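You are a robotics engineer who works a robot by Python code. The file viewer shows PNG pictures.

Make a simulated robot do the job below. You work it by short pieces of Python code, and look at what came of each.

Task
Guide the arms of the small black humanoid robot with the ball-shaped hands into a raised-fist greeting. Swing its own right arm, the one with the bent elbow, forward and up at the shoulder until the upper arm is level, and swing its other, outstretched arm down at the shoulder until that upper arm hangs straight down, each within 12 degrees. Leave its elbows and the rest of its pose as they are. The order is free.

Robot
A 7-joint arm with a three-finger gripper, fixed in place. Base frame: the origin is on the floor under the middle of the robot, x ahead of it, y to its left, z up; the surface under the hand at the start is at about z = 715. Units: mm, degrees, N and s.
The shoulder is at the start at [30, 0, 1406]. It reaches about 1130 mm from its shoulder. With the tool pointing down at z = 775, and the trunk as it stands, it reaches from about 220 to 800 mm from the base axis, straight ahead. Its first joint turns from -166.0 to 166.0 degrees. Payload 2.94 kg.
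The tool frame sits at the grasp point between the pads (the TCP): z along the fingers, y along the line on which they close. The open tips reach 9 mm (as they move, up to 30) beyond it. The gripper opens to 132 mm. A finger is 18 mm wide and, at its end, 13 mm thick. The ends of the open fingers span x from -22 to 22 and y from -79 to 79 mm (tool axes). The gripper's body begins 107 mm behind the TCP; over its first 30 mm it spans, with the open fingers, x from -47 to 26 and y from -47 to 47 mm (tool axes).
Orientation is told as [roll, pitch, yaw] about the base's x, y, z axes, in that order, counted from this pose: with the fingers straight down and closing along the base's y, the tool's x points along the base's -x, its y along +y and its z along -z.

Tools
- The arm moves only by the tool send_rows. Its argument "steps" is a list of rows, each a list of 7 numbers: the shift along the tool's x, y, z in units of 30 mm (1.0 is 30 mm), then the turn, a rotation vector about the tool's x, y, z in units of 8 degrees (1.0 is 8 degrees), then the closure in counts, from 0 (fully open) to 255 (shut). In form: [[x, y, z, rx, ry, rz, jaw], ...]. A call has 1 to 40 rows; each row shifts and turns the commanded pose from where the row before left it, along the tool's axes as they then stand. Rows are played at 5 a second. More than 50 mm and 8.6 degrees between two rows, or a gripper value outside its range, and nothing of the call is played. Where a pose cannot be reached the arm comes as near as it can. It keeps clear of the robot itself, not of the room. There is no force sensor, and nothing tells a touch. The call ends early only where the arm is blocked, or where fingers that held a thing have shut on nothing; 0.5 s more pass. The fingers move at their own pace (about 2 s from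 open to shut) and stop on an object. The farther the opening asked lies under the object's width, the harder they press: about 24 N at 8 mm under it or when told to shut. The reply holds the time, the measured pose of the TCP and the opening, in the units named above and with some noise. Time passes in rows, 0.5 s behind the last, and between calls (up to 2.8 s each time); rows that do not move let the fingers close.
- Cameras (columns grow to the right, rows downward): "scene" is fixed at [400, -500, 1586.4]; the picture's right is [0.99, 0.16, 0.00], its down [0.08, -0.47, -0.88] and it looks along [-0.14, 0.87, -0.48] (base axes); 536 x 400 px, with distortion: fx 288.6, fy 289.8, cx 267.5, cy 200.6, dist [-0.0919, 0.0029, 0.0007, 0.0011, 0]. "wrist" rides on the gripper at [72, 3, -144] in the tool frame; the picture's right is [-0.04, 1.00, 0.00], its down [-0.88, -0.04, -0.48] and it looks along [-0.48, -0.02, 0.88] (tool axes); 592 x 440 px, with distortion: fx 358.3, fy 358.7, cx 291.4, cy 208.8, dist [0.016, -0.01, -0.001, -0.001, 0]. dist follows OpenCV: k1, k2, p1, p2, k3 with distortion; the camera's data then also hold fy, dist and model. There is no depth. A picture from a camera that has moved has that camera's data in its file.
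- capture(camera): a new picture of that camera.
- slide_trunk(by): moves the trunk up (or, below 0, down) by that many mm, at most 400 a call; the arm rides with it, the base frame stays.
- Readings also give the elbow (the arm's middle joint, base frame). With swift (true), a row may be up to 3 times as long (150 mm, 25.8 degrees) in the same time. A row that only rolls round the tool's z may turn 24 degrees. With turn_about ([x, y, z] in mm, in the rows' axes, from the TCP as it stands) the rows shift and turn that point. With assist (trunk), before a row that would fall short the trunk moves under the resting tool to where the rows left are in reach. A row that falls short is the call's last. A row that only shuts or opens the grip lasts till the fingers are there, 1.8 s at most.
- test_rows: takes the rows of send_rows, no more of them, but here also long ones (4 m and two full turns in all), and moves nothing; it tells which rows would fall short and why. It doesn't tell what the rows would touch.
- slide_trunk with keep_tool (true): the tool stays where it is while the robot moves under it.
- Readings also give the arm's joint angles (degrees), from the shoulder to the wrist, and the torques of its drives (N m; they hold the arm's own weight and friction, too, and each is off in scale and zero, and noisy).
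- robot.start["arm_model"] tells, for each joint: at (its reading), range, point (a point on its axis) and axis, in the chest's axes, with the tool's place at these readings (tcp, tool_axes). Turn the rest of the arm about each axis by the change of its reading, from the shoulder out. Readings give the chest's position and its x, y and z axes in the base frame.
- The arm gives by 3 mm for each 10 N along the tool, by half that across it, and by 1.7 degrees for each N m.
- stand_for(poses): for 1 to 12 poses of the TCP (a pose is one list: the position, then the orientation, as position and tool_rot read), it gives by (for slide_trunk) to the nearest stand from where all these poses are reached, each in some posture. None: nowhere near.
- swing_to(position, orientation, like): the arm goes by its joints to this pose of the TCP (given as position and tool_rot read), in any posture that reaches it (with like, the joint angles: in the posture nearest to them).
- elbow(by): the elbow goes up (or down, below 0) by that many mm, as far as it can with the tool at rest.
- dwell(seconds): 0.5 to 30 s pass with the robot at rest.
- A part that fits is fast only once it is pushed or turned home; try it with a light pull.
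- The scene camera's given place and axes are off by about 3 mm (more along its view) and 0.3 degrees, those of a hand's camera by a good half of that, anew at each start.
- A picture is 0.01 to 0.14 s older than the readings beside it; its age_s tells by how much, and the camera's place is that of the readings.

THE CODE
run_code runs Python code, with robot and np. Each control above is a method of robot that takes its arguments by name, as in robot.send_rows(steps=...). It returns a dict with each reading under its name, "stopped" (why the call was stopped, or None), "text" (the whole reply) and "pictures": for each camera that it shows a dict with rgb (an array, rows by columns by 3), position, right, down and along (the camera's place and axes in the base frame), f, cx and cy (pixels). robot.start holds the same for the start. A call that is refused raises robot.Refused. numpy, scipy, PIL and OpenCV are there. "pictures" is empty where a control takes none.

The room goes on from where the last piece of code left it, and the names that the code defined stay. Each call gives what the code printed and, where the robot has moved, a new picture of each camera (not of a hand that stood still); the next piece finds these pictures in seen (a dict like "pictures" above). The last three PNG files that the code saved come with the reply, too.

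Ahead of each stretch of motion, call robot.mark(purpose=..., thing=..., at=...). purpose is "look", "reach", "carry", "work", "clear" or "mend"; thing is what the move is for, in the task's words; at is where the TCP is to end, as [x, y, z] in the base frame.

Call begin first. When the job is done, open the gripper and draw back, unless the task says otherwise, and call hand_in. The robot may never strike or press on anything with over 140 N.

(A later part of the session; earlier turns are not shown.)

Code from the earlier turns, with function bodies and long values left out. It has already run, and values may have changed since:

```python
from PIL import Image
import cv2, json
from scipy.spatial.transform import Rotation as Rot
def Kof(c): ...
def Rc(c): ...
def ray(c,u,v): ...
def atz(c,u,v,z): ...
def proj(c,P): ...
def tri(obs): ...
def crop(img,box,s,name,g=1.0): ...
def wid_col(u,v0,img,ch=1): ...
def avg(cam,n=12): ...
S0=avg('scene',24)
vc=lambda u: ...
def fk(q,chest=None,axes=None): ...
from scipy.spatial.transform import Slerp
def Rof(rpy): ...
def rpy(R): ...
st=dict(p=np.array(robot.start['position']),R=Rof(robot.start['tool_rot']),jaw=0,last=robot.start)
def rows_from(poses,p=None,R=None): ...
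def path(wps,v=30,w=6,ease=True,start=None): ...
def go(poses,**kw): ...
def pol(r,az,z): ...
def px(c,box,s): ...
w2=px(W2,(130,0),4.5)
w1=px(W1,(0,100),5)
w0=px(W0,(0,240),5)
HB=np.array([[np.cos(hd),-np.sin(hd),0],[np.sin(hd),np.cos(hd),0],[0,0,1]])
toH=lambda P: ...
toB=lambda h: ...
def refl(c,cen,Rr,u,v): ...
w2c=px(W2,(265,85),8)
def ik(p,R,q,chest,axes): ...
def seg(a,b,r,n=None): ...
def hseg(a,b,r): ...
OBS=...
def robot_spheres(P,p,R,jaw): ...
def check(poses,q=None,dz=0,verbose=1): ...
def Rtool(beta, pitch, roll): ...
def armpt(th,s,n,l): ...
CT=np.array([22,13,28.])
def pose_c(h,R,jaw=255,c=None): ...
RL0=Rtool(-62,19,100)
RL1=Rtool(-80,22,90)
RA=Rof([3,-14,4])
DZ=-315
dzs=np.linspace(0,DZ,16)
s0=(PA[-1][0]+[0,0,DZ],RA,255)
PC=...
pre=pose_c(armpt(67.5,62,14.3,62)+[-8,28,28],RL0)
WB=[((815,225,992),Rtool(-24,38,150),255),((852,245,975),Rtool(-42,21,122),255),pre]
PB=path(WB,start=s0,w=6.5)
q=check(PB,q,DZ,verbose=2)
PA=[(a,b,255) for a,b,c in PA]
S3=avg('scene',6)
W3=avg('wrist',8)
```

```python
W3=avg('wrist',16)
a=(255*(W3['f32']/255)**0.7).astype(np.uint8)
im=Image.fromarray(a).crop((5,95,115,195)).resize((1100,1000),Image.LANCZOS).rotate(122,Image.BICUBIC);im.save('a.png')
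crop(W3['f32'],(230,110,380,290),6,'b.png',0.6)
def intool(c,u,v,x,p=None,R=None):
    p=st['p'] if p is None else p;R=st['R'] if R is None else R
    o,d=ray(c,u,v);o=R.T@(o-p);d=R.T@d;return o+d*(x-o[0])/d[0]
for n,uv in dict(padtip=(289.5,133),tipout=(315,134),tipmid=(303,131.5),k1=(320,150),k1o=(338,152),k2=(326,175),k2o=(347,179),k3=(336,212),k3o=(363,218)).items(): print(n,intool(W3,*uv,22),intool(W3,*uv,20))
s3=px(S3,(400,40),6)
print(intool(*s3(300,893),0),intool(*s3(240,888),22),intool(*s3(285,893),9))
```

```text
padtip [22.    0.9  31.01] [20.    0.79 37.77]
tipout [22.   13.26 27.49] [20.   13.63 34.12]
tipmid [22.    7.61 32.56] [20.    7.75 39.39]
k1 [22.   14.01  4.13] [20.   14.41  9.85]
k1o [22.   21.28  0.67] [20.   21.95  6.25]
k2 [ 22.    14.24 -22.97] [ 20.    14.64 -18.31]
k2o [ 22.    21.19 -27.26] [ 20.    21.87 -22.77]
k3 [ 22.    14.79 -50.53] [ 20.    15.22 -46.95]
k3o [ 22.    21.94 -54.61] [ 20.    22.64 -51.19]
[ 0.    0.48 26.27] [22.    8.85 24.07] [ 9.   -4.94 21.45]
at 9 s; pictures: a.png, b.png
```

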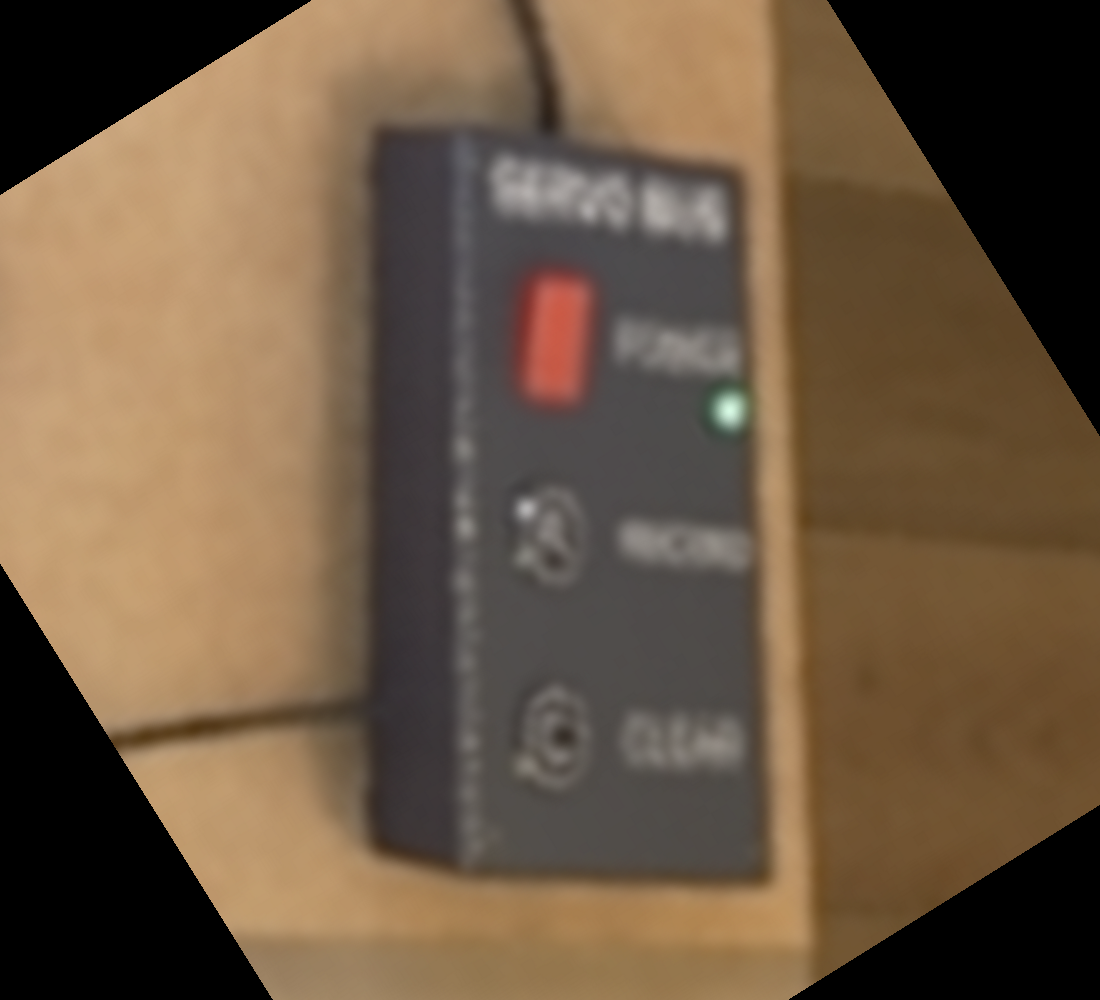

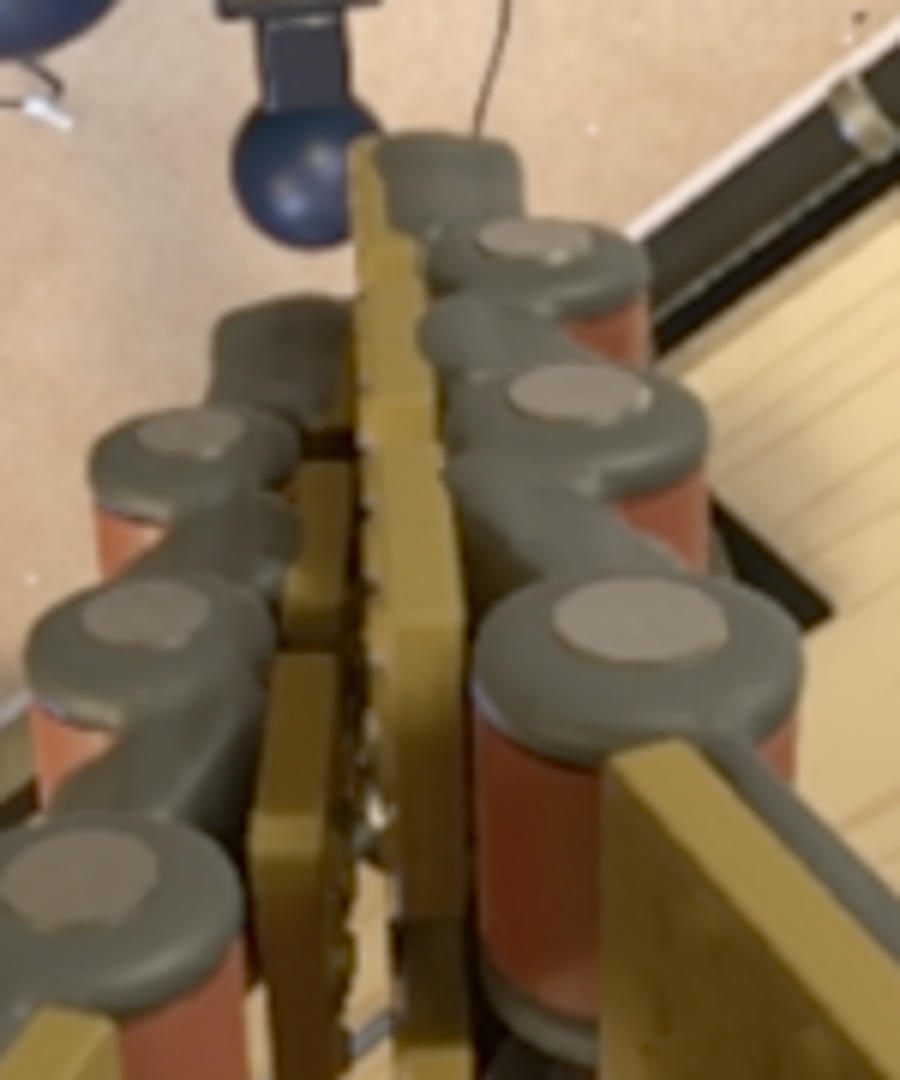

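```python
r=robot.slide_trunk(by=DZ);print(r['text'])
st.update(p=np.array(r['position']),R=Rof(r['tool_rot']),last=r)
S4=avg('scene',6);W4=avg('wrist',10)
crop(W4['f32'],(0,0,592,440),2,'a.png',0.55)
PB=path(WB,w=6.5);q=check(PB,verbose=4)
print(robot.test_rows(steps=rows_from(PB+PC))['text'])
```

```text
time_s: 13.7
position: [750.6, 201.9, 983.7]
tool_rot: [2.6, -13.9, 4.0]
finger_gap: 0.0
joint angles: [-15.7, 25.5, 23.9, 69.1, -0.2, 47.0, 11.5]
joint torques: [-1.19, -31.61, -27.78, -14.1, -0.07, -0.96, -0.69]
elbow: [310.3, 80.2, 1410.6]
trunk travel left (down, up): [-155.0, 385.0]
chest position: [6.9, 1.8, 1092.8]
chest axes: [[1.0, 0.0, -0.0055], [0.0, 1.0, -0.0023], [0.0055, 0.0023, 1.0]]
0 [-16.  25.  24.  70.  -3.  45.  13.] 0.0 wrist [ 677.  186. 1247.] elb [ 312.   77. 1411.]
4 [-22.  19.  33.  72. -40.  28.  38.] 0.2 wrist [ 628.  230. 1210.] elb [ 289.   95. 1409.]
8 [-26.  16.  51.  59. -81.  33.  67.] 0.0 wrist [ 609.  279. 1145.] elb [ 288.  120. 1356.]
12 [-31.  31.  47.  48. -89.  54.  60.] 0.0 wrist [ 630.  360. 1075.] elb [ 326.  174. 1288.]
16 [-34.  52.  31.  36. -78.  73.  36.] 0.0 wrist [ 678.  437. 1052.] elb [ 365.  222. 1218.]
{('arm', 'lamp'): (33, 4), ('arm', 'shelf'): (27, 16), ('hand', 'shelf'): (40, 14), ('hand', 'bar'): (36, 3), ('hand', 'post'): (41, 0), ('fing', 'post'): (66, 0), ('fing', 'head'): (35, 6), ('fing', 'back'): (38, 2)}
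every row is in reach
at 14 s; pictures: scene, wrist, a.png
```

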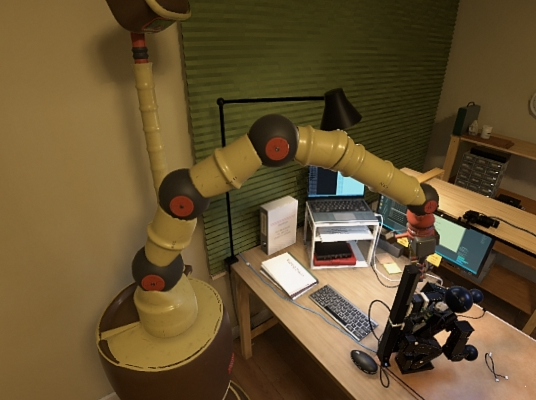

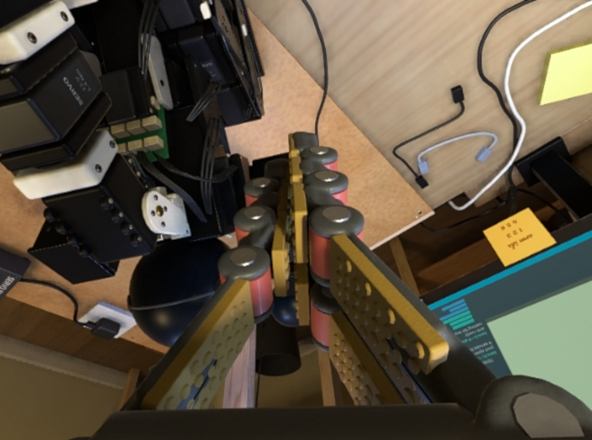

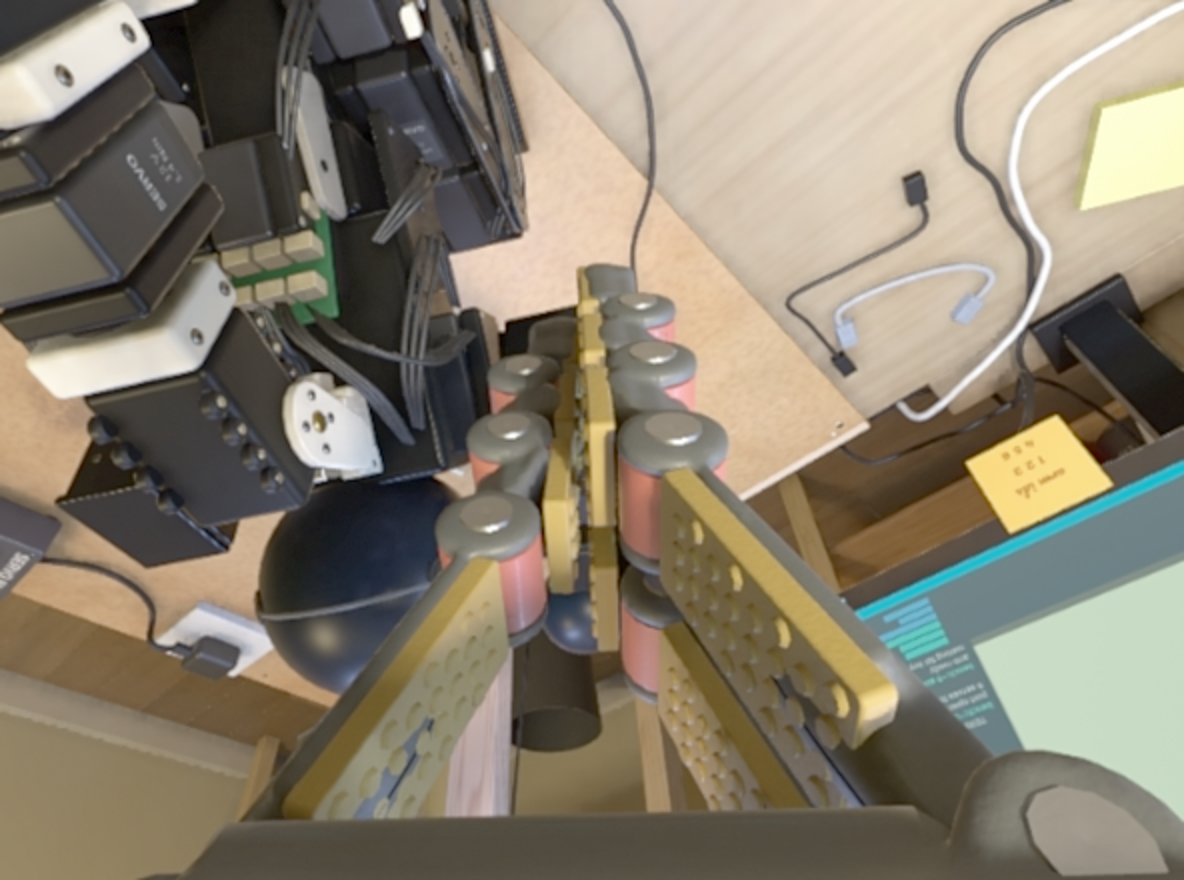

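```python
OBS['larm']=np.r_[hseg(armpt(67.5,-8,6,77),armpt(67.5,30,0,70),22),hseg(armpt(67.5,30,-4,70),armpt(67.5,85,-4,58),19),hseg((195,58,887),(262,46,905),20)]
WB=[((812,232,1000),Rtool(-24,37,150),255),((850,250,977),Rtool(-42,21,122),255),pre]
PB=path(WB,w=6.5);q=check(PB,verbose=4)
for p_,R_,j in PB[::2]: print(toH(p_+R_@CT).round(0),toH(p_+R_@[9,-13,28]).round(0))
```

```text
0 [-17.  25.  24.  70.  -3.  45.  13.] 0.0 wrist [ 677.  186. 1249.] elb [ 311.   77. 1411.]
4 [-22.  19.  33.  72. -40.  28.  38.] 0.2 wrist [ 624.  235. 1216.] elb [ 285.   97. 1412.]
8 [-27.  15.  51.  59. -82.  33.  68.] 0.0 wrist [ 603.  284. 1151.] elb [ 284.  121. 1360.]
12 [-32.  32.  47.  48. -89.  54.  60.] 0.0 wrist [ 628.  364. 1077.] elb [ 326.  176. 1289.]
16 [-34.  52.  31.  37. -78.  73.  36.] 0.0 wrist [ 678.  437. 1052.] elb [ 365.  222. 1219.]
{('arm', 'lamp'): (28, 4), ('arm', 'shelf'): (27, 16), ('hand', 'shelf'): (39, 14), ('hand', 'bar'): (31, 9), ('hand', 'post'): (42, 0), ('fing', 'bar'): (68, 4), ('fing', 'post'): (66, 0), ('fing', 'head'): (45, 6), ('fing', 'back'): (41, 0), ('fing', 'larm'): (19, 4)}
[ 52. 107. 954.] [ 60.  79. 957.]
[ 75. 105. 959.] [ 84.  78. 968.]
[ 99. 103. 961.] [107.  78. 975.]
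[122. 100. 962.] [130.  79. 980.]
[143.  96. 961.] [150.  78. 983.]
[163.  91. 952.] [169.  78. 977.]
[172.  88. 944.] [179.  80. 971.]
[171.  89. 939.] [181.  83. 966.]
[169.  90. 935.] [180.  86. 962.]
at 14 s; pictures: none, as the robot has not moved
```

```python
r=go(PB)
S5=avg('scene',6);W5=avg('wrist',12)
crop(W5['f32'],(0,0,592,440),2,'a.png',0.55)
crop(W5['f32'],(240,0,480,260),4,'b.png',0.5)
```

```text
time_s: 17.9
position: [859.0, 261.8, 960.3]
tool_rot: [-70.4, -9.4, 40.3]
finger_gap: 0.0
joint angles: [-34.2, 51.4, 31.0, 36.8, -77.2, 72.7, 36.1]
joint torques: [-1.0, -39.97, -29.94, -12.55, -2.11, 0.66, -0.76]
elbow: [360.0, 224.4, 1219.1]
joints allow a turn about the tool's z of: [140.0, -210.0]
trunk travel left (down, up): [-155.0, 385.0]
chest position: [7.7, 5.0, 1093.3]
chest axes: [[1.0, 0.0, -0.0062], [0.0, 1.0, -0.0043], [0.0062, 0.0043, 1.0]]
err [ 2.2   1.12 -0.02] 0.37 stopped None
at 18 s; pictures: scene, wrist, a.png, b.png
```

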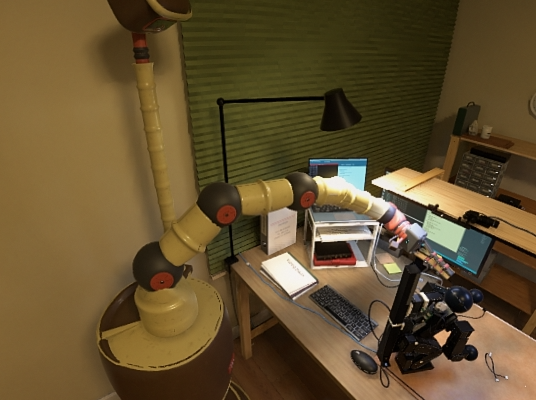

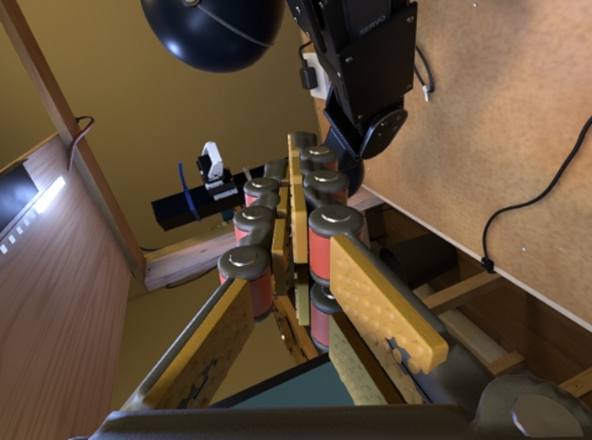

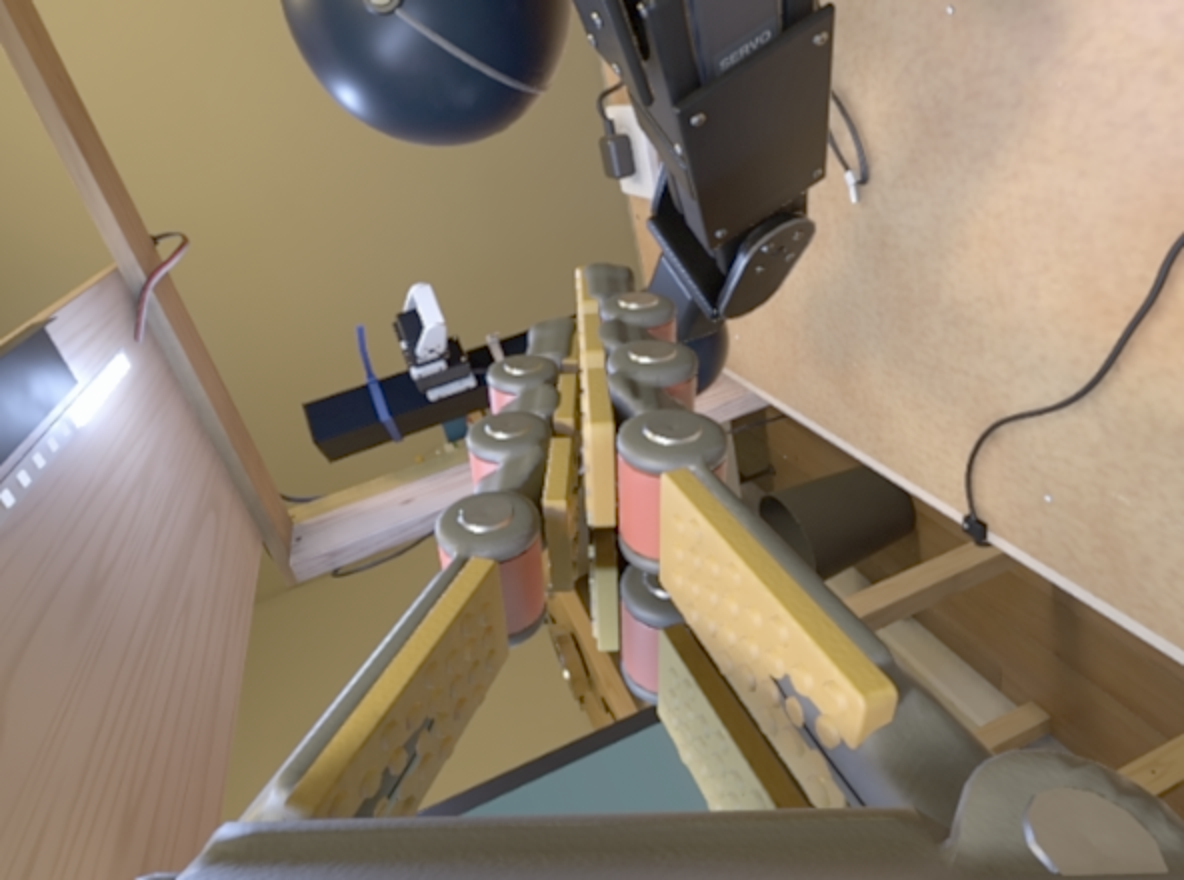

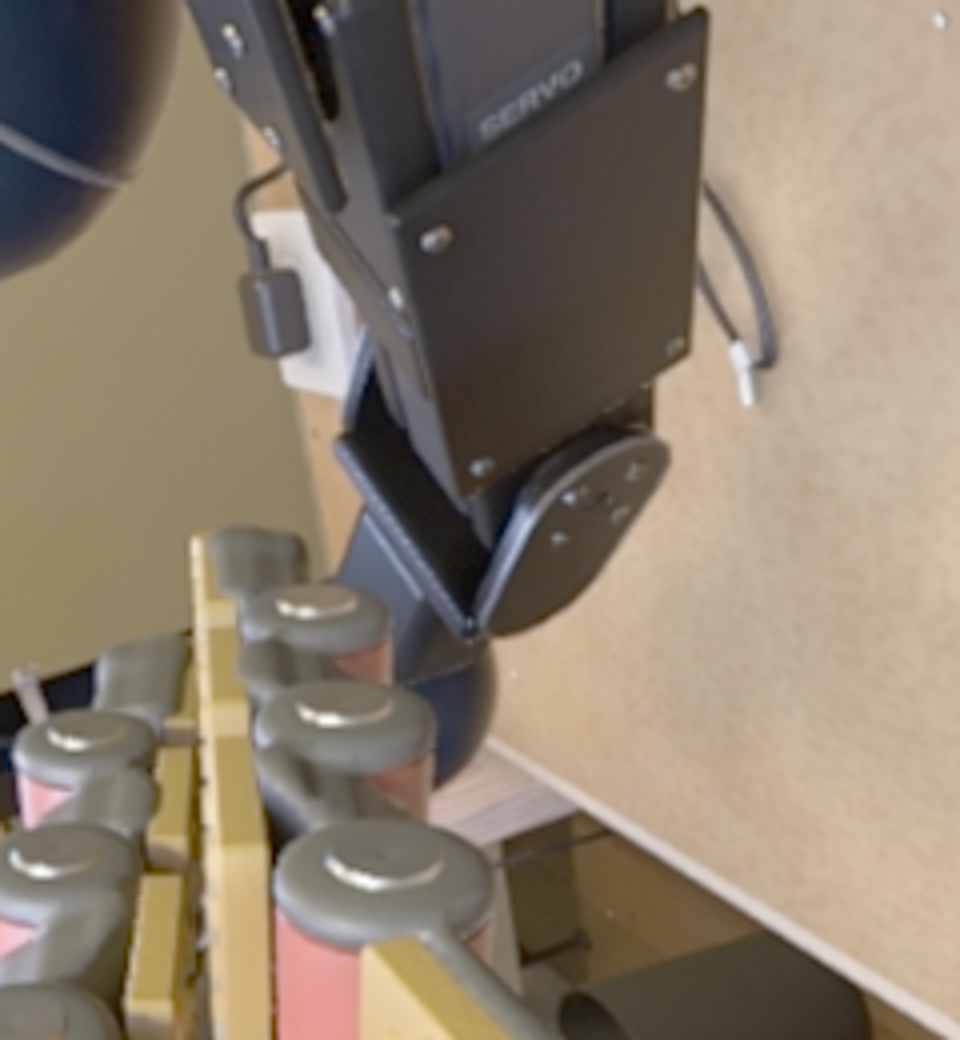

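```python
from scipy.optimize import least_squares
w5=px(W5,(240,0),4)
for n,ob in dict(brk_out=[w2c(443,742),w1(752,868),w5(472,638)],brk_in=[w2c(232,770),w1(638,880),w5(337,442)],screw_out=[w2c(375,448),w1(648,751),w5(397,297)],h1=[w2c(334,296),w5(232,37)],h2=[w2c(348,348),w5(272,135)],h3=[w2c(266,318),w5(222,77)]).items():
    X,e=tri(ob);print(n,toH(X),e)
def Rarm(th,ph):
    # columns: along the arm (s), front normal (n), lateral (+l)
    t,f=np.radians([th,ph]);a=np.array([np.sin(t),0,-np.cos(t)]);n=np.array([np.cos(t),0,np.sin(t)]);l=np.array([0,1.,0])
    return np.c_[a*np.cos(f)+l*np.sin(f),n,l*np.cos(f)-a*np.sin(f)]
def onplane(ob,h0,nh):
    o,d=ray(*ob);o=toH(o);d=d@HB;return o+d*((np.array(h0)-o)@nh)/(d@nh)
scr=[w5(436,238),w5(682,77),w5(676,346),w5(482,466)]
cor=[w5(402,222),w5(709,8),w5(690,350),w5(470,497)]
def res(x):
    R=Rarm(x[0],x[1]);c=np.array([x[2],80,x[3]]);out=[]
    for (a,b),obs in(((x[4],x[5]),scr),((x[6],x[7]),cor)):
        for sg,ob in zip(((-1,1),(-1,-1),(1,-1),(1,1)),obs):
            out+=list(proj(ob[0],toB(c+R@[sg[0]*a,sg[1]*b,0]))[0]-ob[1:])
    return out
f_=least_squares(res,[67,-13,170,895,17,12,20,16]);print(f_.x,np.abs(f_.fun).max())
R_=Rarm(*f_.x[:2]);c_=np.array([f_.x[2],80,f_.x[3]])
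print('elbow',onplane(w5(597,503),c_+R_[:,2]*3,R_[:,2]))
for ob in cor: print(onplane(ob,c_,R_[:,2]))
print('tip',toH(st['p']+st['R']@CT))
```

```text
brk_out [222.02  75.4  898.2 ] [0.8, 1.4, 0.8]
brk_in [212.01  33.44 902.4 ] [0.6, 0.8, 0.6]
screw_out [151.06  80.62 919.5 ] [0.9, 0.5, 0.9]
h1 [116.33  82.75 940.  ] [0.7, 0.7]
h2 [126.99  82.23 935.7 ] [0.7, 0.7]
h3 [121.13  71.83 936.4 ] [3.4, 3.4]
[ 68.32 -12.66 157.94 894.52  25.34  15.12  31.4   18.35] 0.9196934484313175
elbow [204.71  71.74 875.6 ]
[136.39  86.84 922.78]
[122.27  87.   889.18]
[178.55  73.41 866.96]
[193.13  73.13 900.17]
tip [171.02  90.62 935.36]
at 18 s; pictures: none, as the robot has not moved
```

```python
SH=np.array([114.,0,917.])
slL=Slerp([0,1],Rot.from_matrix([RL0,RL1]))
def Lpose(th,dn=0):
    k=np.clip((68-th)/68,0,1)
    return pose_c(armpt(th,64+6*k,16.5+3*k+dn,64-2*k),slL(k).as_matrix())
P=path([Lpose(68.3,6)],v=10)+[Lpose(t) for t in (70,66.5,63,60)]
robot.mark(purpose="work",thing="the humanoid's outstretched arm: swing it down at the shoulder",at=[float(x) for x in Lpose(0)[0]])
r=go(P)
S6=avg('scene',6);W6=avg('wrist',10)
crop(W6['f32'],(240,0,480,260),4,'b.png',0.5)
crop(S6['f32'],(366,250,506,390),7,'a.png',0.5)
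```

```text
time_s: 20.1
position: [872.5, 240.1, 925.3]
tool_rot: [-70.6, -8.3, 39.2]
finger_gap: 0.0
joint angles: [-32.4, 56.4, 29.6, 34.2, -77.8, 72.3, 36.0]
joint torques: [-0.96, -37.86, -27.58, -12.63, -1.8, 0.27, -0.57]
elbow: [378.5, 224.6, 1191.0]
joints allow a turn about the tool's z of: [140.0, -210.0]
trunk travel left (down, up): [-155.0, 385.0]
chest position: [7.5, 4.8, 1093.3]
chest axes: [[1.0, -0.0001, -0.006], [0.0001, 1.0, -0.0041], [0.006, 0.0041, 1.0]]
err [-2.12  1.87  1.4 ] 0.52 stopped None
at 20 s; pictures: scene, wrist, b.png, a.png
```

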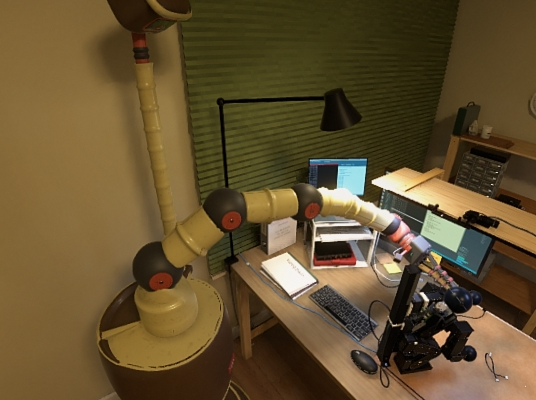

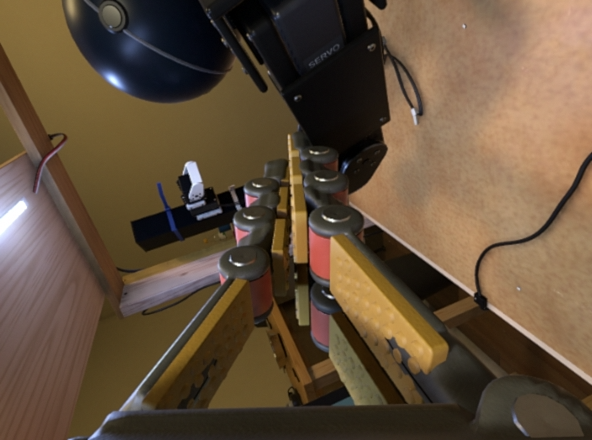

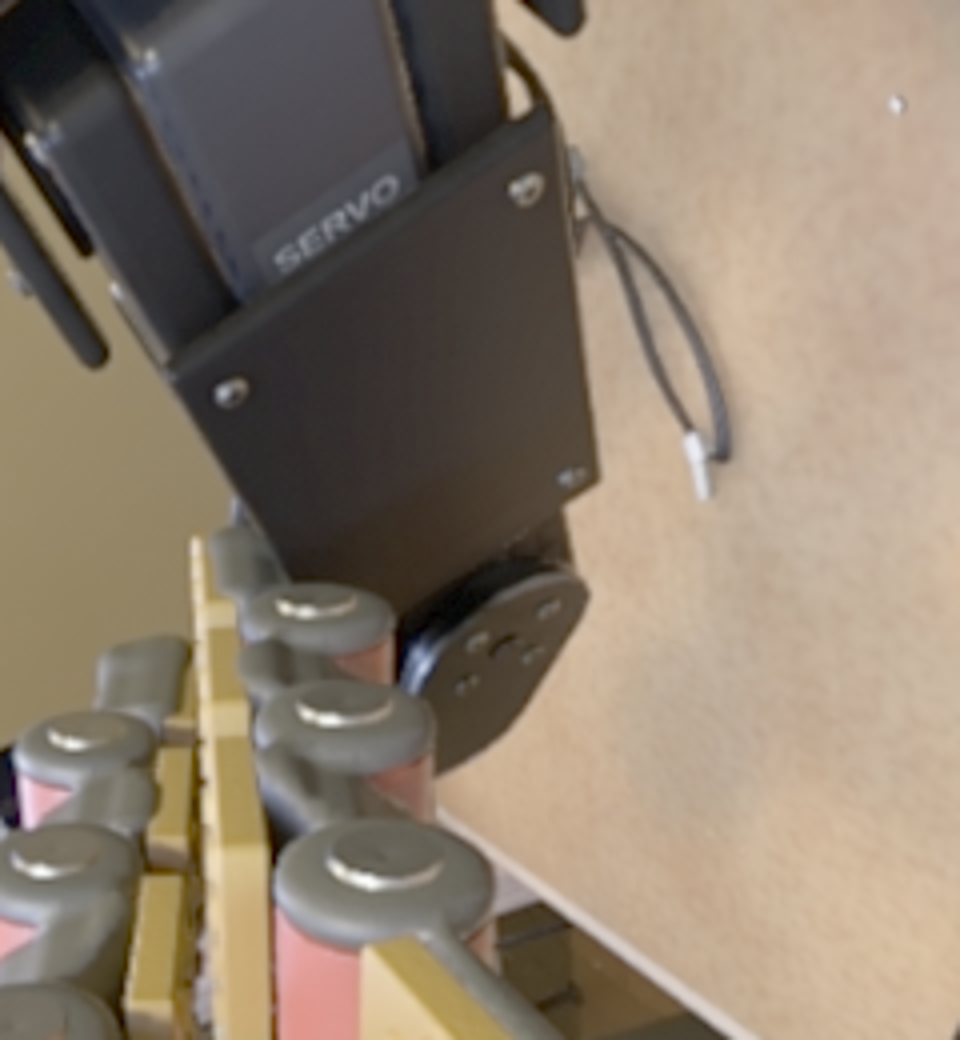

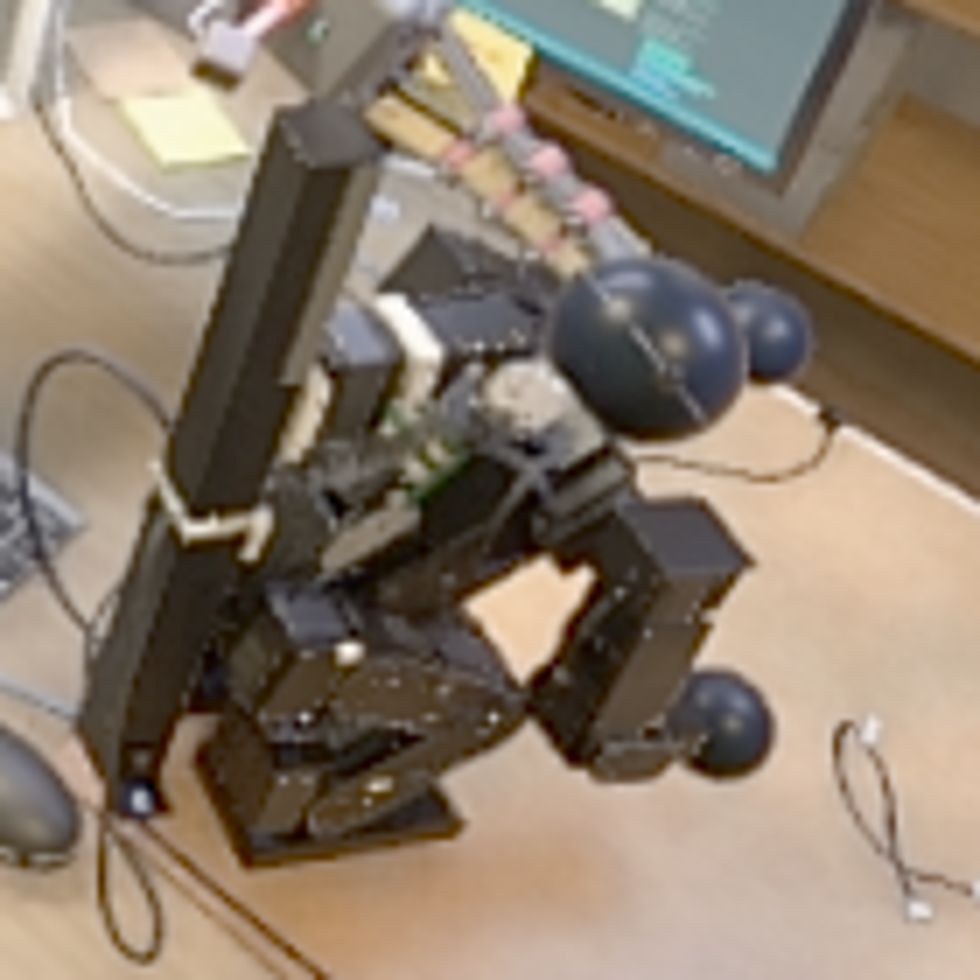

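```python
S6=avg('scene',16)
def shift(A,B,box,s=4,m=5):
    f=lambda I:cv2.resize(((I['f32'].mean(2)/255)**0.6).astype(np.float32),None,fx=s,fy=s,interpolation=cv2.INTER_CUBIC)
    a,b=f(A),f(B);x0,y0,x1,y1=[v*s for v in box]
    M=cv2.matchTemplate(b[y0-m*s:y1+m*s,x0-m*s:x1+m*s],a[y0:y1,x0:x1],cv2.TM_CCOEFF_NORMED);j,i=np.unravel_index(M.argmax(),M.shape)
    pp=lambda l,c,r:0.5*(l-r)/(l-2*c+r)
    if 0<i<M.shape[1]-1 and 0<j<M.shape[0]-1: return np.array([i+pp(*M[j,i-1:i+2])-m*s,j+pp(*M[j-1:j+2,i])-m*s])/s,round(float(M.max()),2)
    return np.array([i-m*s,j-m*s])/s,-1
BX=dict(foot=(398,360,438,378),rhand=(464,342,481,363),rsh=(457,318,477,335),head=(446,296,470,315),post=(392,275,412,310),postbase=(377,345,392,368),mouse=(348,348,376,375),hip=(405,333,422,348),pivot=(433,298,447,313),white=(418,290,431,308))
for n,b in BX.items(): print(n,shift(S0,S6,b))
w6=px(W6,(240,0),4)
LP={'s':[(-1,1),(-1,-1),(1,-1),(1,1)]}
scale=0.98
def plate(obs_s,obs_c,x0,sgn=1):
    def res(x):
        R=Rarm(x[0],x[1]);out=[]
        for (a,b),obs in(((25.34,15.12),obs_s),((31.4,18.35),obs_c)):
            for sg,ob in zip(LP['s'],obs):
                if ob: out+=list(proj(ob[0],toB(x[2:5]+scale*R@[sg[0]*a,sg[1]*b,0]))[0]-ob[1:])
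        return out
    f=least_squares(res,x0);print('plate',f.x,round(np.abs(f.fun).max(),2));return f.x
x5=plate(scr,cor,[68,-13,158,80,895])
x6=plate([w6(231,392),w6(527,189),w6(570,477),None],[w6(175,379),w6(552,103),w6(599,480),None],x5)
w4=px(W4,(0,0),2)
print('pivot',toH(tri([w4(319,421),w2(540,478),w1(277,662)])[0]),tri([w4(319,421),w2(540,478),w1(277,662)])[1])
crop(W4['f32'],(0,0,260,300),4,'a.png',0.5)
```

```text
foot (array([-1.4 ,  0.16]), 0.98)
rhand (array([-1.18,  0.73]), 0.99)
rsh (array([-0.42,  0.23]), 0.99)
head (array([-0.24,  0.35]), 0.98)
post (array([-0.09, -0.26]), 0.97)
postbase (array([ 0.03, -0.  ]), 0.99)
mouse (array([ 0.01, -0.05]), 0.99)
hip (array([-0.6 , -0.17]), 0.96)
pivot (array([-0.12,  0.07]), 0.98)
white (array([-0.01, -0.  ]), 0.99)
plate [ 68.32 -12.66 155.78  82.59 896.49] 0.92
plate [ 66.29 -12.84 152.5   83.68 896.99] 1.76
pivot [ 64.65  19.12 964.6 ] [1.3, 4.2, 3.2]
at 20 s; pictures: a.png
```

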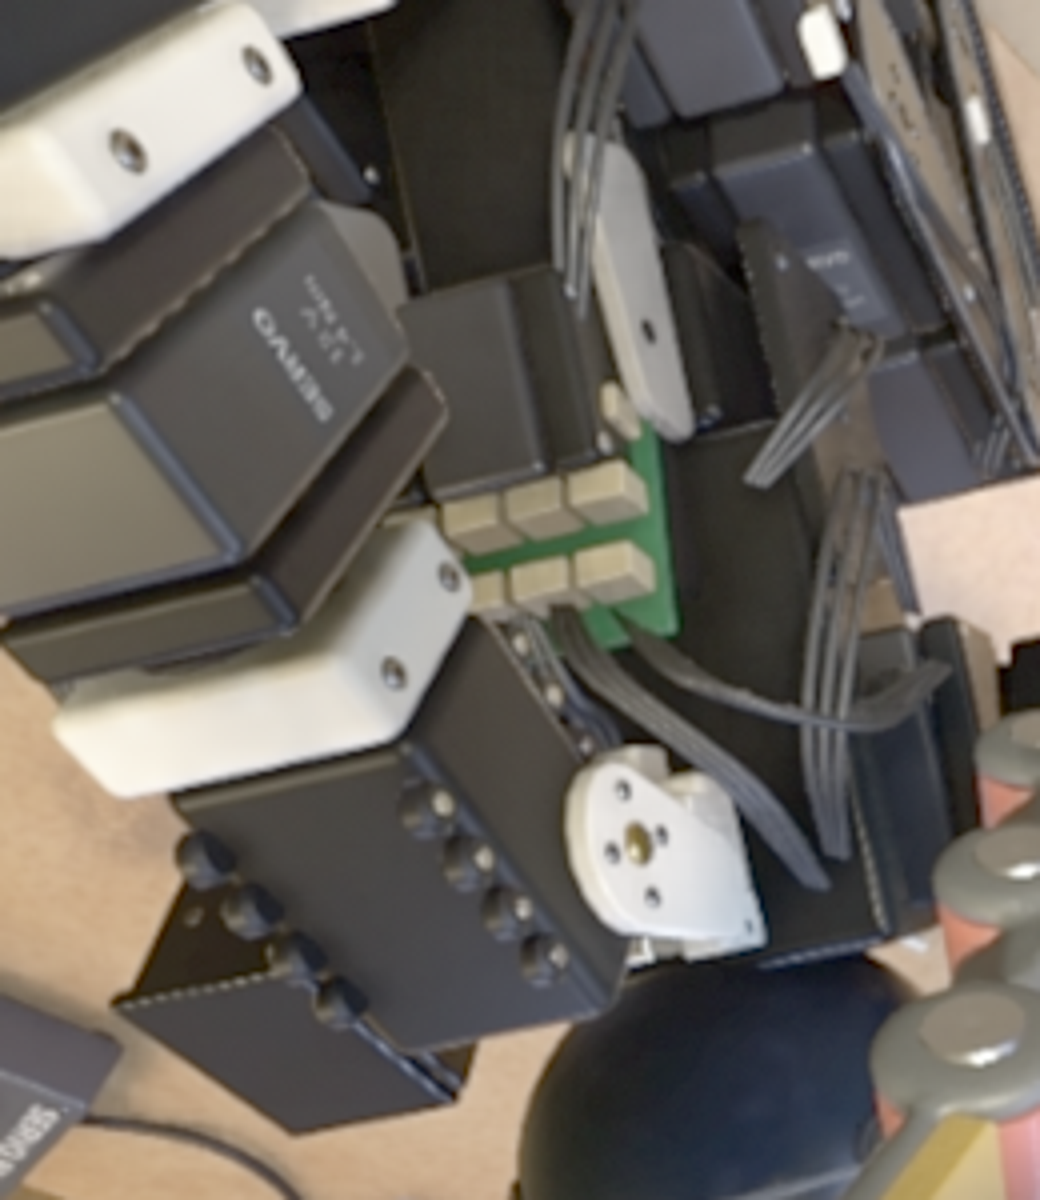

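```python
PV=np.array([66,0,964.])
def rotabout(h,c,deg): return np.array(c)+Rot.from_euler('y',deg,degrees=True).apply(np.array(h,float)-c)
HP=dict(foot=(60,-57,720),rhand=(176,-87,821),rsh=(114,-80,935),head=(141,1,959),hip=(15,-62,850))
def bodytilt(S,names=('foot','head','hip')):
    A=[];b=[]
    for n in names:
        g=proj(S0,toB(rotabout(HP[n],PV,1)))[0]-proj(S0,toB(HP[n]))[0];sft=shift(S0,S,BX[n],m=8);print(n,g,sft);A+=list(g);b+=list(sft[0])
    return float(np.dot(A,b)/np.dot(A,A))
bt=bodytilt(S6,HP);print(bt)
lh=(262,46,905)
print('body only',proj(S0,toB(rotabout(lh,PV,bt)))-proj(S0,toB(lh)),'per deg shoulder',proj(S0,toB(rotabout(lh,SH,1)))-proj(S0,toB(lh)),shift(S0,S6,(475,287,487,303)))
print(toH(st['p']+st['R']@CT),armpt(60,64.7,16.9,64))
for W_ in (W5,W6): print(proj(W_,toB((141,1,958))),proj(W_,toB(rotabout((141,1,958),PV,bt))))
d=np.abs(S6['f32']-S0['f32']);crop(np.clip(d*3,0,255),(366,250,506,390),7,'a.png',1)
```

```text
foot [-1.2   0.21] (array([-1.4 ,  0.16]), 0.98)
rhand [-0.95  0.54] (array([-1.18,  0.73]), 0.99)
rsh [-0.27  0.23] (array([-0.42,  0.23]), 0.99)
head [-0.18  0.32] (array([-0.24,  0.35]), 0.98)
hip [-0.53 -0.09] (array([-0.6 , -0.17]), 0.96)
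1.2039945342162282
body only [[-0.79  0.97]] per deg shoulder [[-0.35  0.59]] (array([-1.19,  1.64]), 0.8)
[177.15  65.94 900.79] [178.48  64.   899.29]
[[208.29  -1.95]] [[211.04  -2.87]]
[[150.19  21.4 ]] [[153.45  20.38]]
at 20 s; pictures: a.png
```

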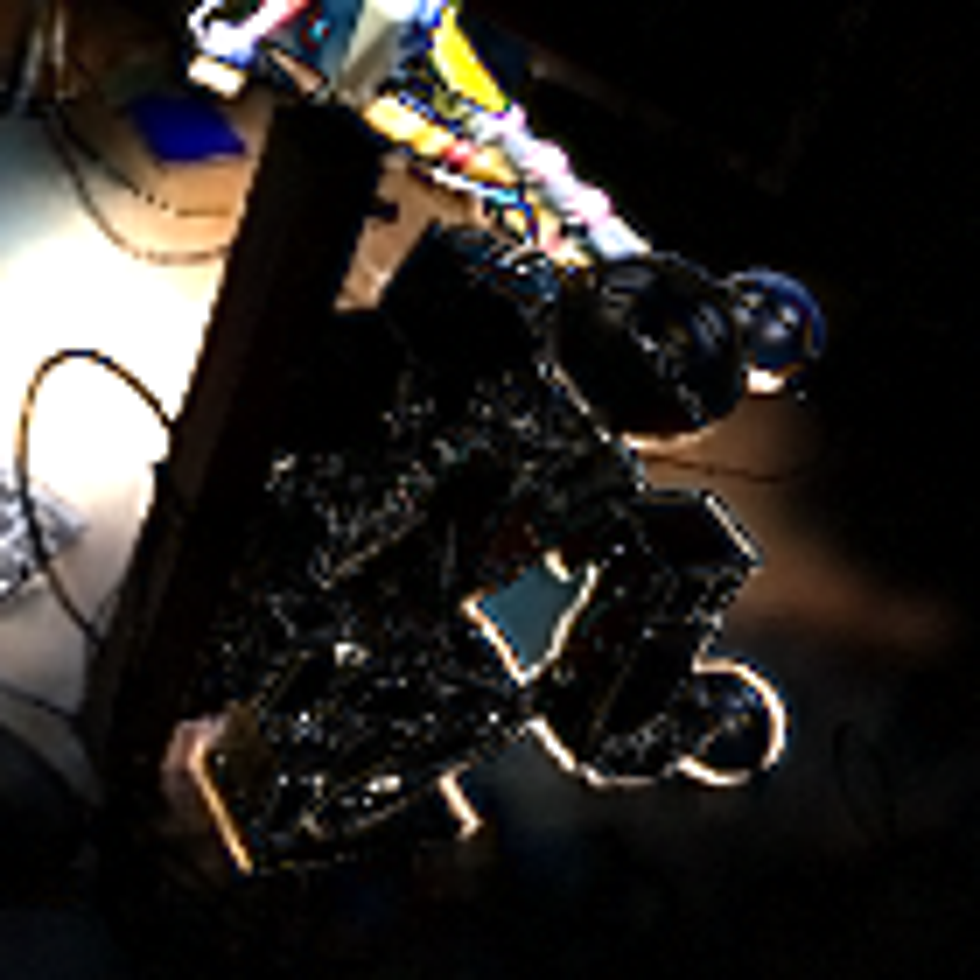

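```python
st.update(p=P[-1][0]*0.5+st['p']*0.5)
P=[Lpose(t) for t in (57.5,54.5,51.5,49)]
r=go(P)
S7=avg('scene',10);W7=avg('wrist',10)
print(bodytilt(S7,HP))
crop(W7['f32'],(240,0,480,260),4,'b.png',0.5)
crop(S7['f32'],(366,250,506,390),7,'a.png',0.5)
```

```text
time_s: 21.3
position: [872.7, 238.3, 910.5]
tool_rot: [-69.6, -7.0, 36.2]
finger_gap: 0.0
joint angles: [-32.3, 60.9, 26.3, 31.3, -75.0, 74.9, 33.3]
joint torques: [-1.57, -39.5, -28.74, -12.56, -1.64, 0.8, -0.73]
elbow: [386.7, 227.2, 1169.6]
joints allow a turn about the tool's z of: [150.0, -200.0]
trunk travel left (down, up): [-155.0, 385.0]
chest position: [7.9, 5.0, 1093.3]
chest axes: [[1.0, 0.0, -0.0064], [-0.0001, 1.0, -0.0043], [0.0064, 0.0043, 1.0]]
err [-0.45  1.21 -0.88] 0.2 stopped None
foot [-1.2   0.21] (array([-1.4 ,  0.19]), 0.98)
rhand [-0.95  0.54] (array([-1.19,  0.7 ]), 0.99)
rsh [-0.27  0.23] (array([-0.43,  0.22]), 0.99)
head [-0.18  0.32] (array([-0.24,  0.39]), 0.95)
hip [-0.53 -0.09] (array([-0.6 , -0.16]), 0.96)
1.2076083124991526
at 21 s; pictures: scene, wrist, b.png, a.png
```

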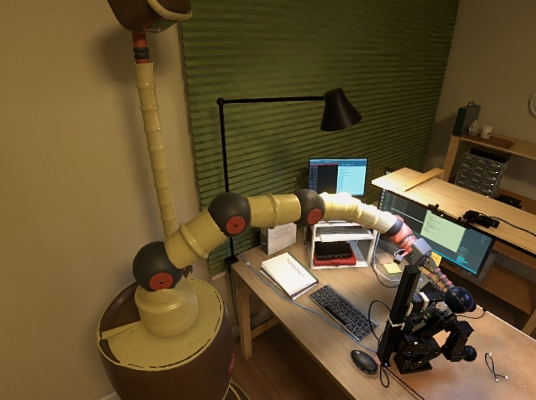

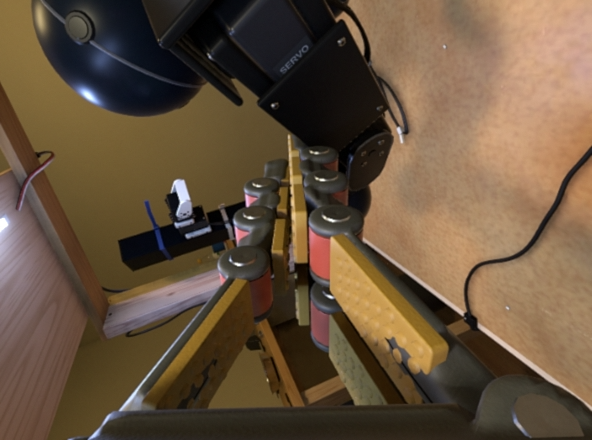

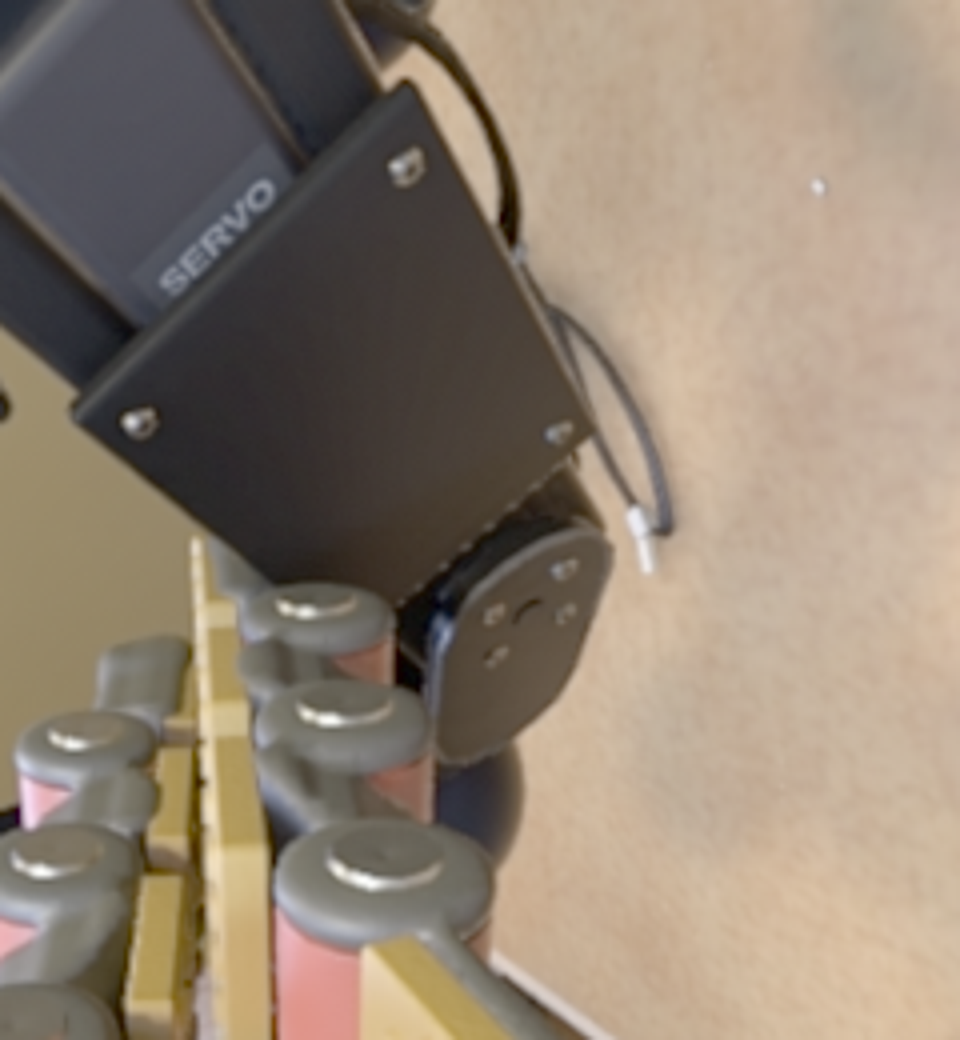

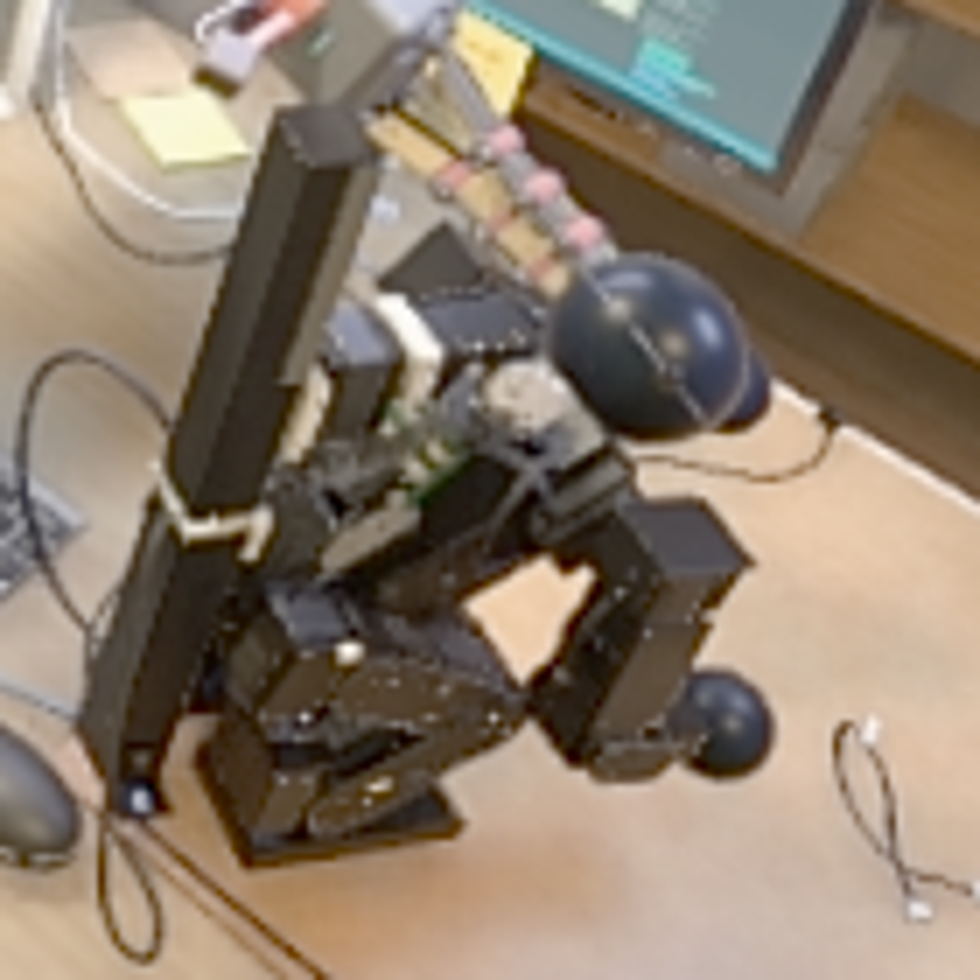

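```python
w7=px(W7,(240,0),4)
x7=plate([w7(139,423),w7(406,167),w7(560,433),None],[w7(73,417),w7(411,82),w7(593,435),None],x5)
print('knee',onplane(w0(662,520),(0,58,0),np.array([0,1,0])),onplane(w0(668,558),(0,58,0),np.array([0,1,0])))
P=[Lpose(t) for t in (46.5,42,37,32,27,22,17,12,8,6)]
r=go(P)
S8=avg('scene',10);W8=avg('wrist',10)
print(bodytilt(S8,HP))
crop(W8['f32'],(160,0,440,260),4,'b.png',0.5)
crop(S8['f32'],(366,250,506,390),7,'a.png',0.5)
```

```text
plate [ 54.72 -12.45 149.65  83.75 888.84] 0.88
knee [ 91.89  58.   804.57] [102.15  58.   812.57]
time_s: 23.6
position: [849.5, 225.7, 873.8]
tool_rot: [-67.8, -1.0, 27.0]
finger_gap: 0.0
joint angles: [-32.4, 71.3, 18.7, 25.6, -68.0, 84.5, 27.1]
joint torques: [-1.42, -39.97, -28.54, -13.15, -1.44, 1.73, -0.91]
elbow: [396.5, 232.9, 1122.0]
joints allow a turn about the tool's z of: [150.0, -200.0]
trunk travel left (down, up): [-155.0, 385.0]
chest position: [7.7, 4.8, 1091.8]
chest axes: [[1.0, -0.0001, -0.0071], [0.0, 1.0, -0.0046], [0.0071, 0.0046, 1.0]]
err [ 2.18 -0.54  1.06] 0.38 stopped None
foot [-1.2   0.21] (array([-1.39,  0.19]), 0.98)
rhand [-0.95  0.54] (array([-1.22,  0.77]), 0.99)
rsh [-0.27  0.23] (array([-0.46,  0.23]), 0.99)
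head [-0.18  0.32] (array([-0.26,  0.34]), 0.98)
hip [-0.53 -0.09] (array([-0.6 , -0.17]), 0.96)
1.2244192072178965
at 24 s; pictures: scene, wrist, b.png, a.png
```

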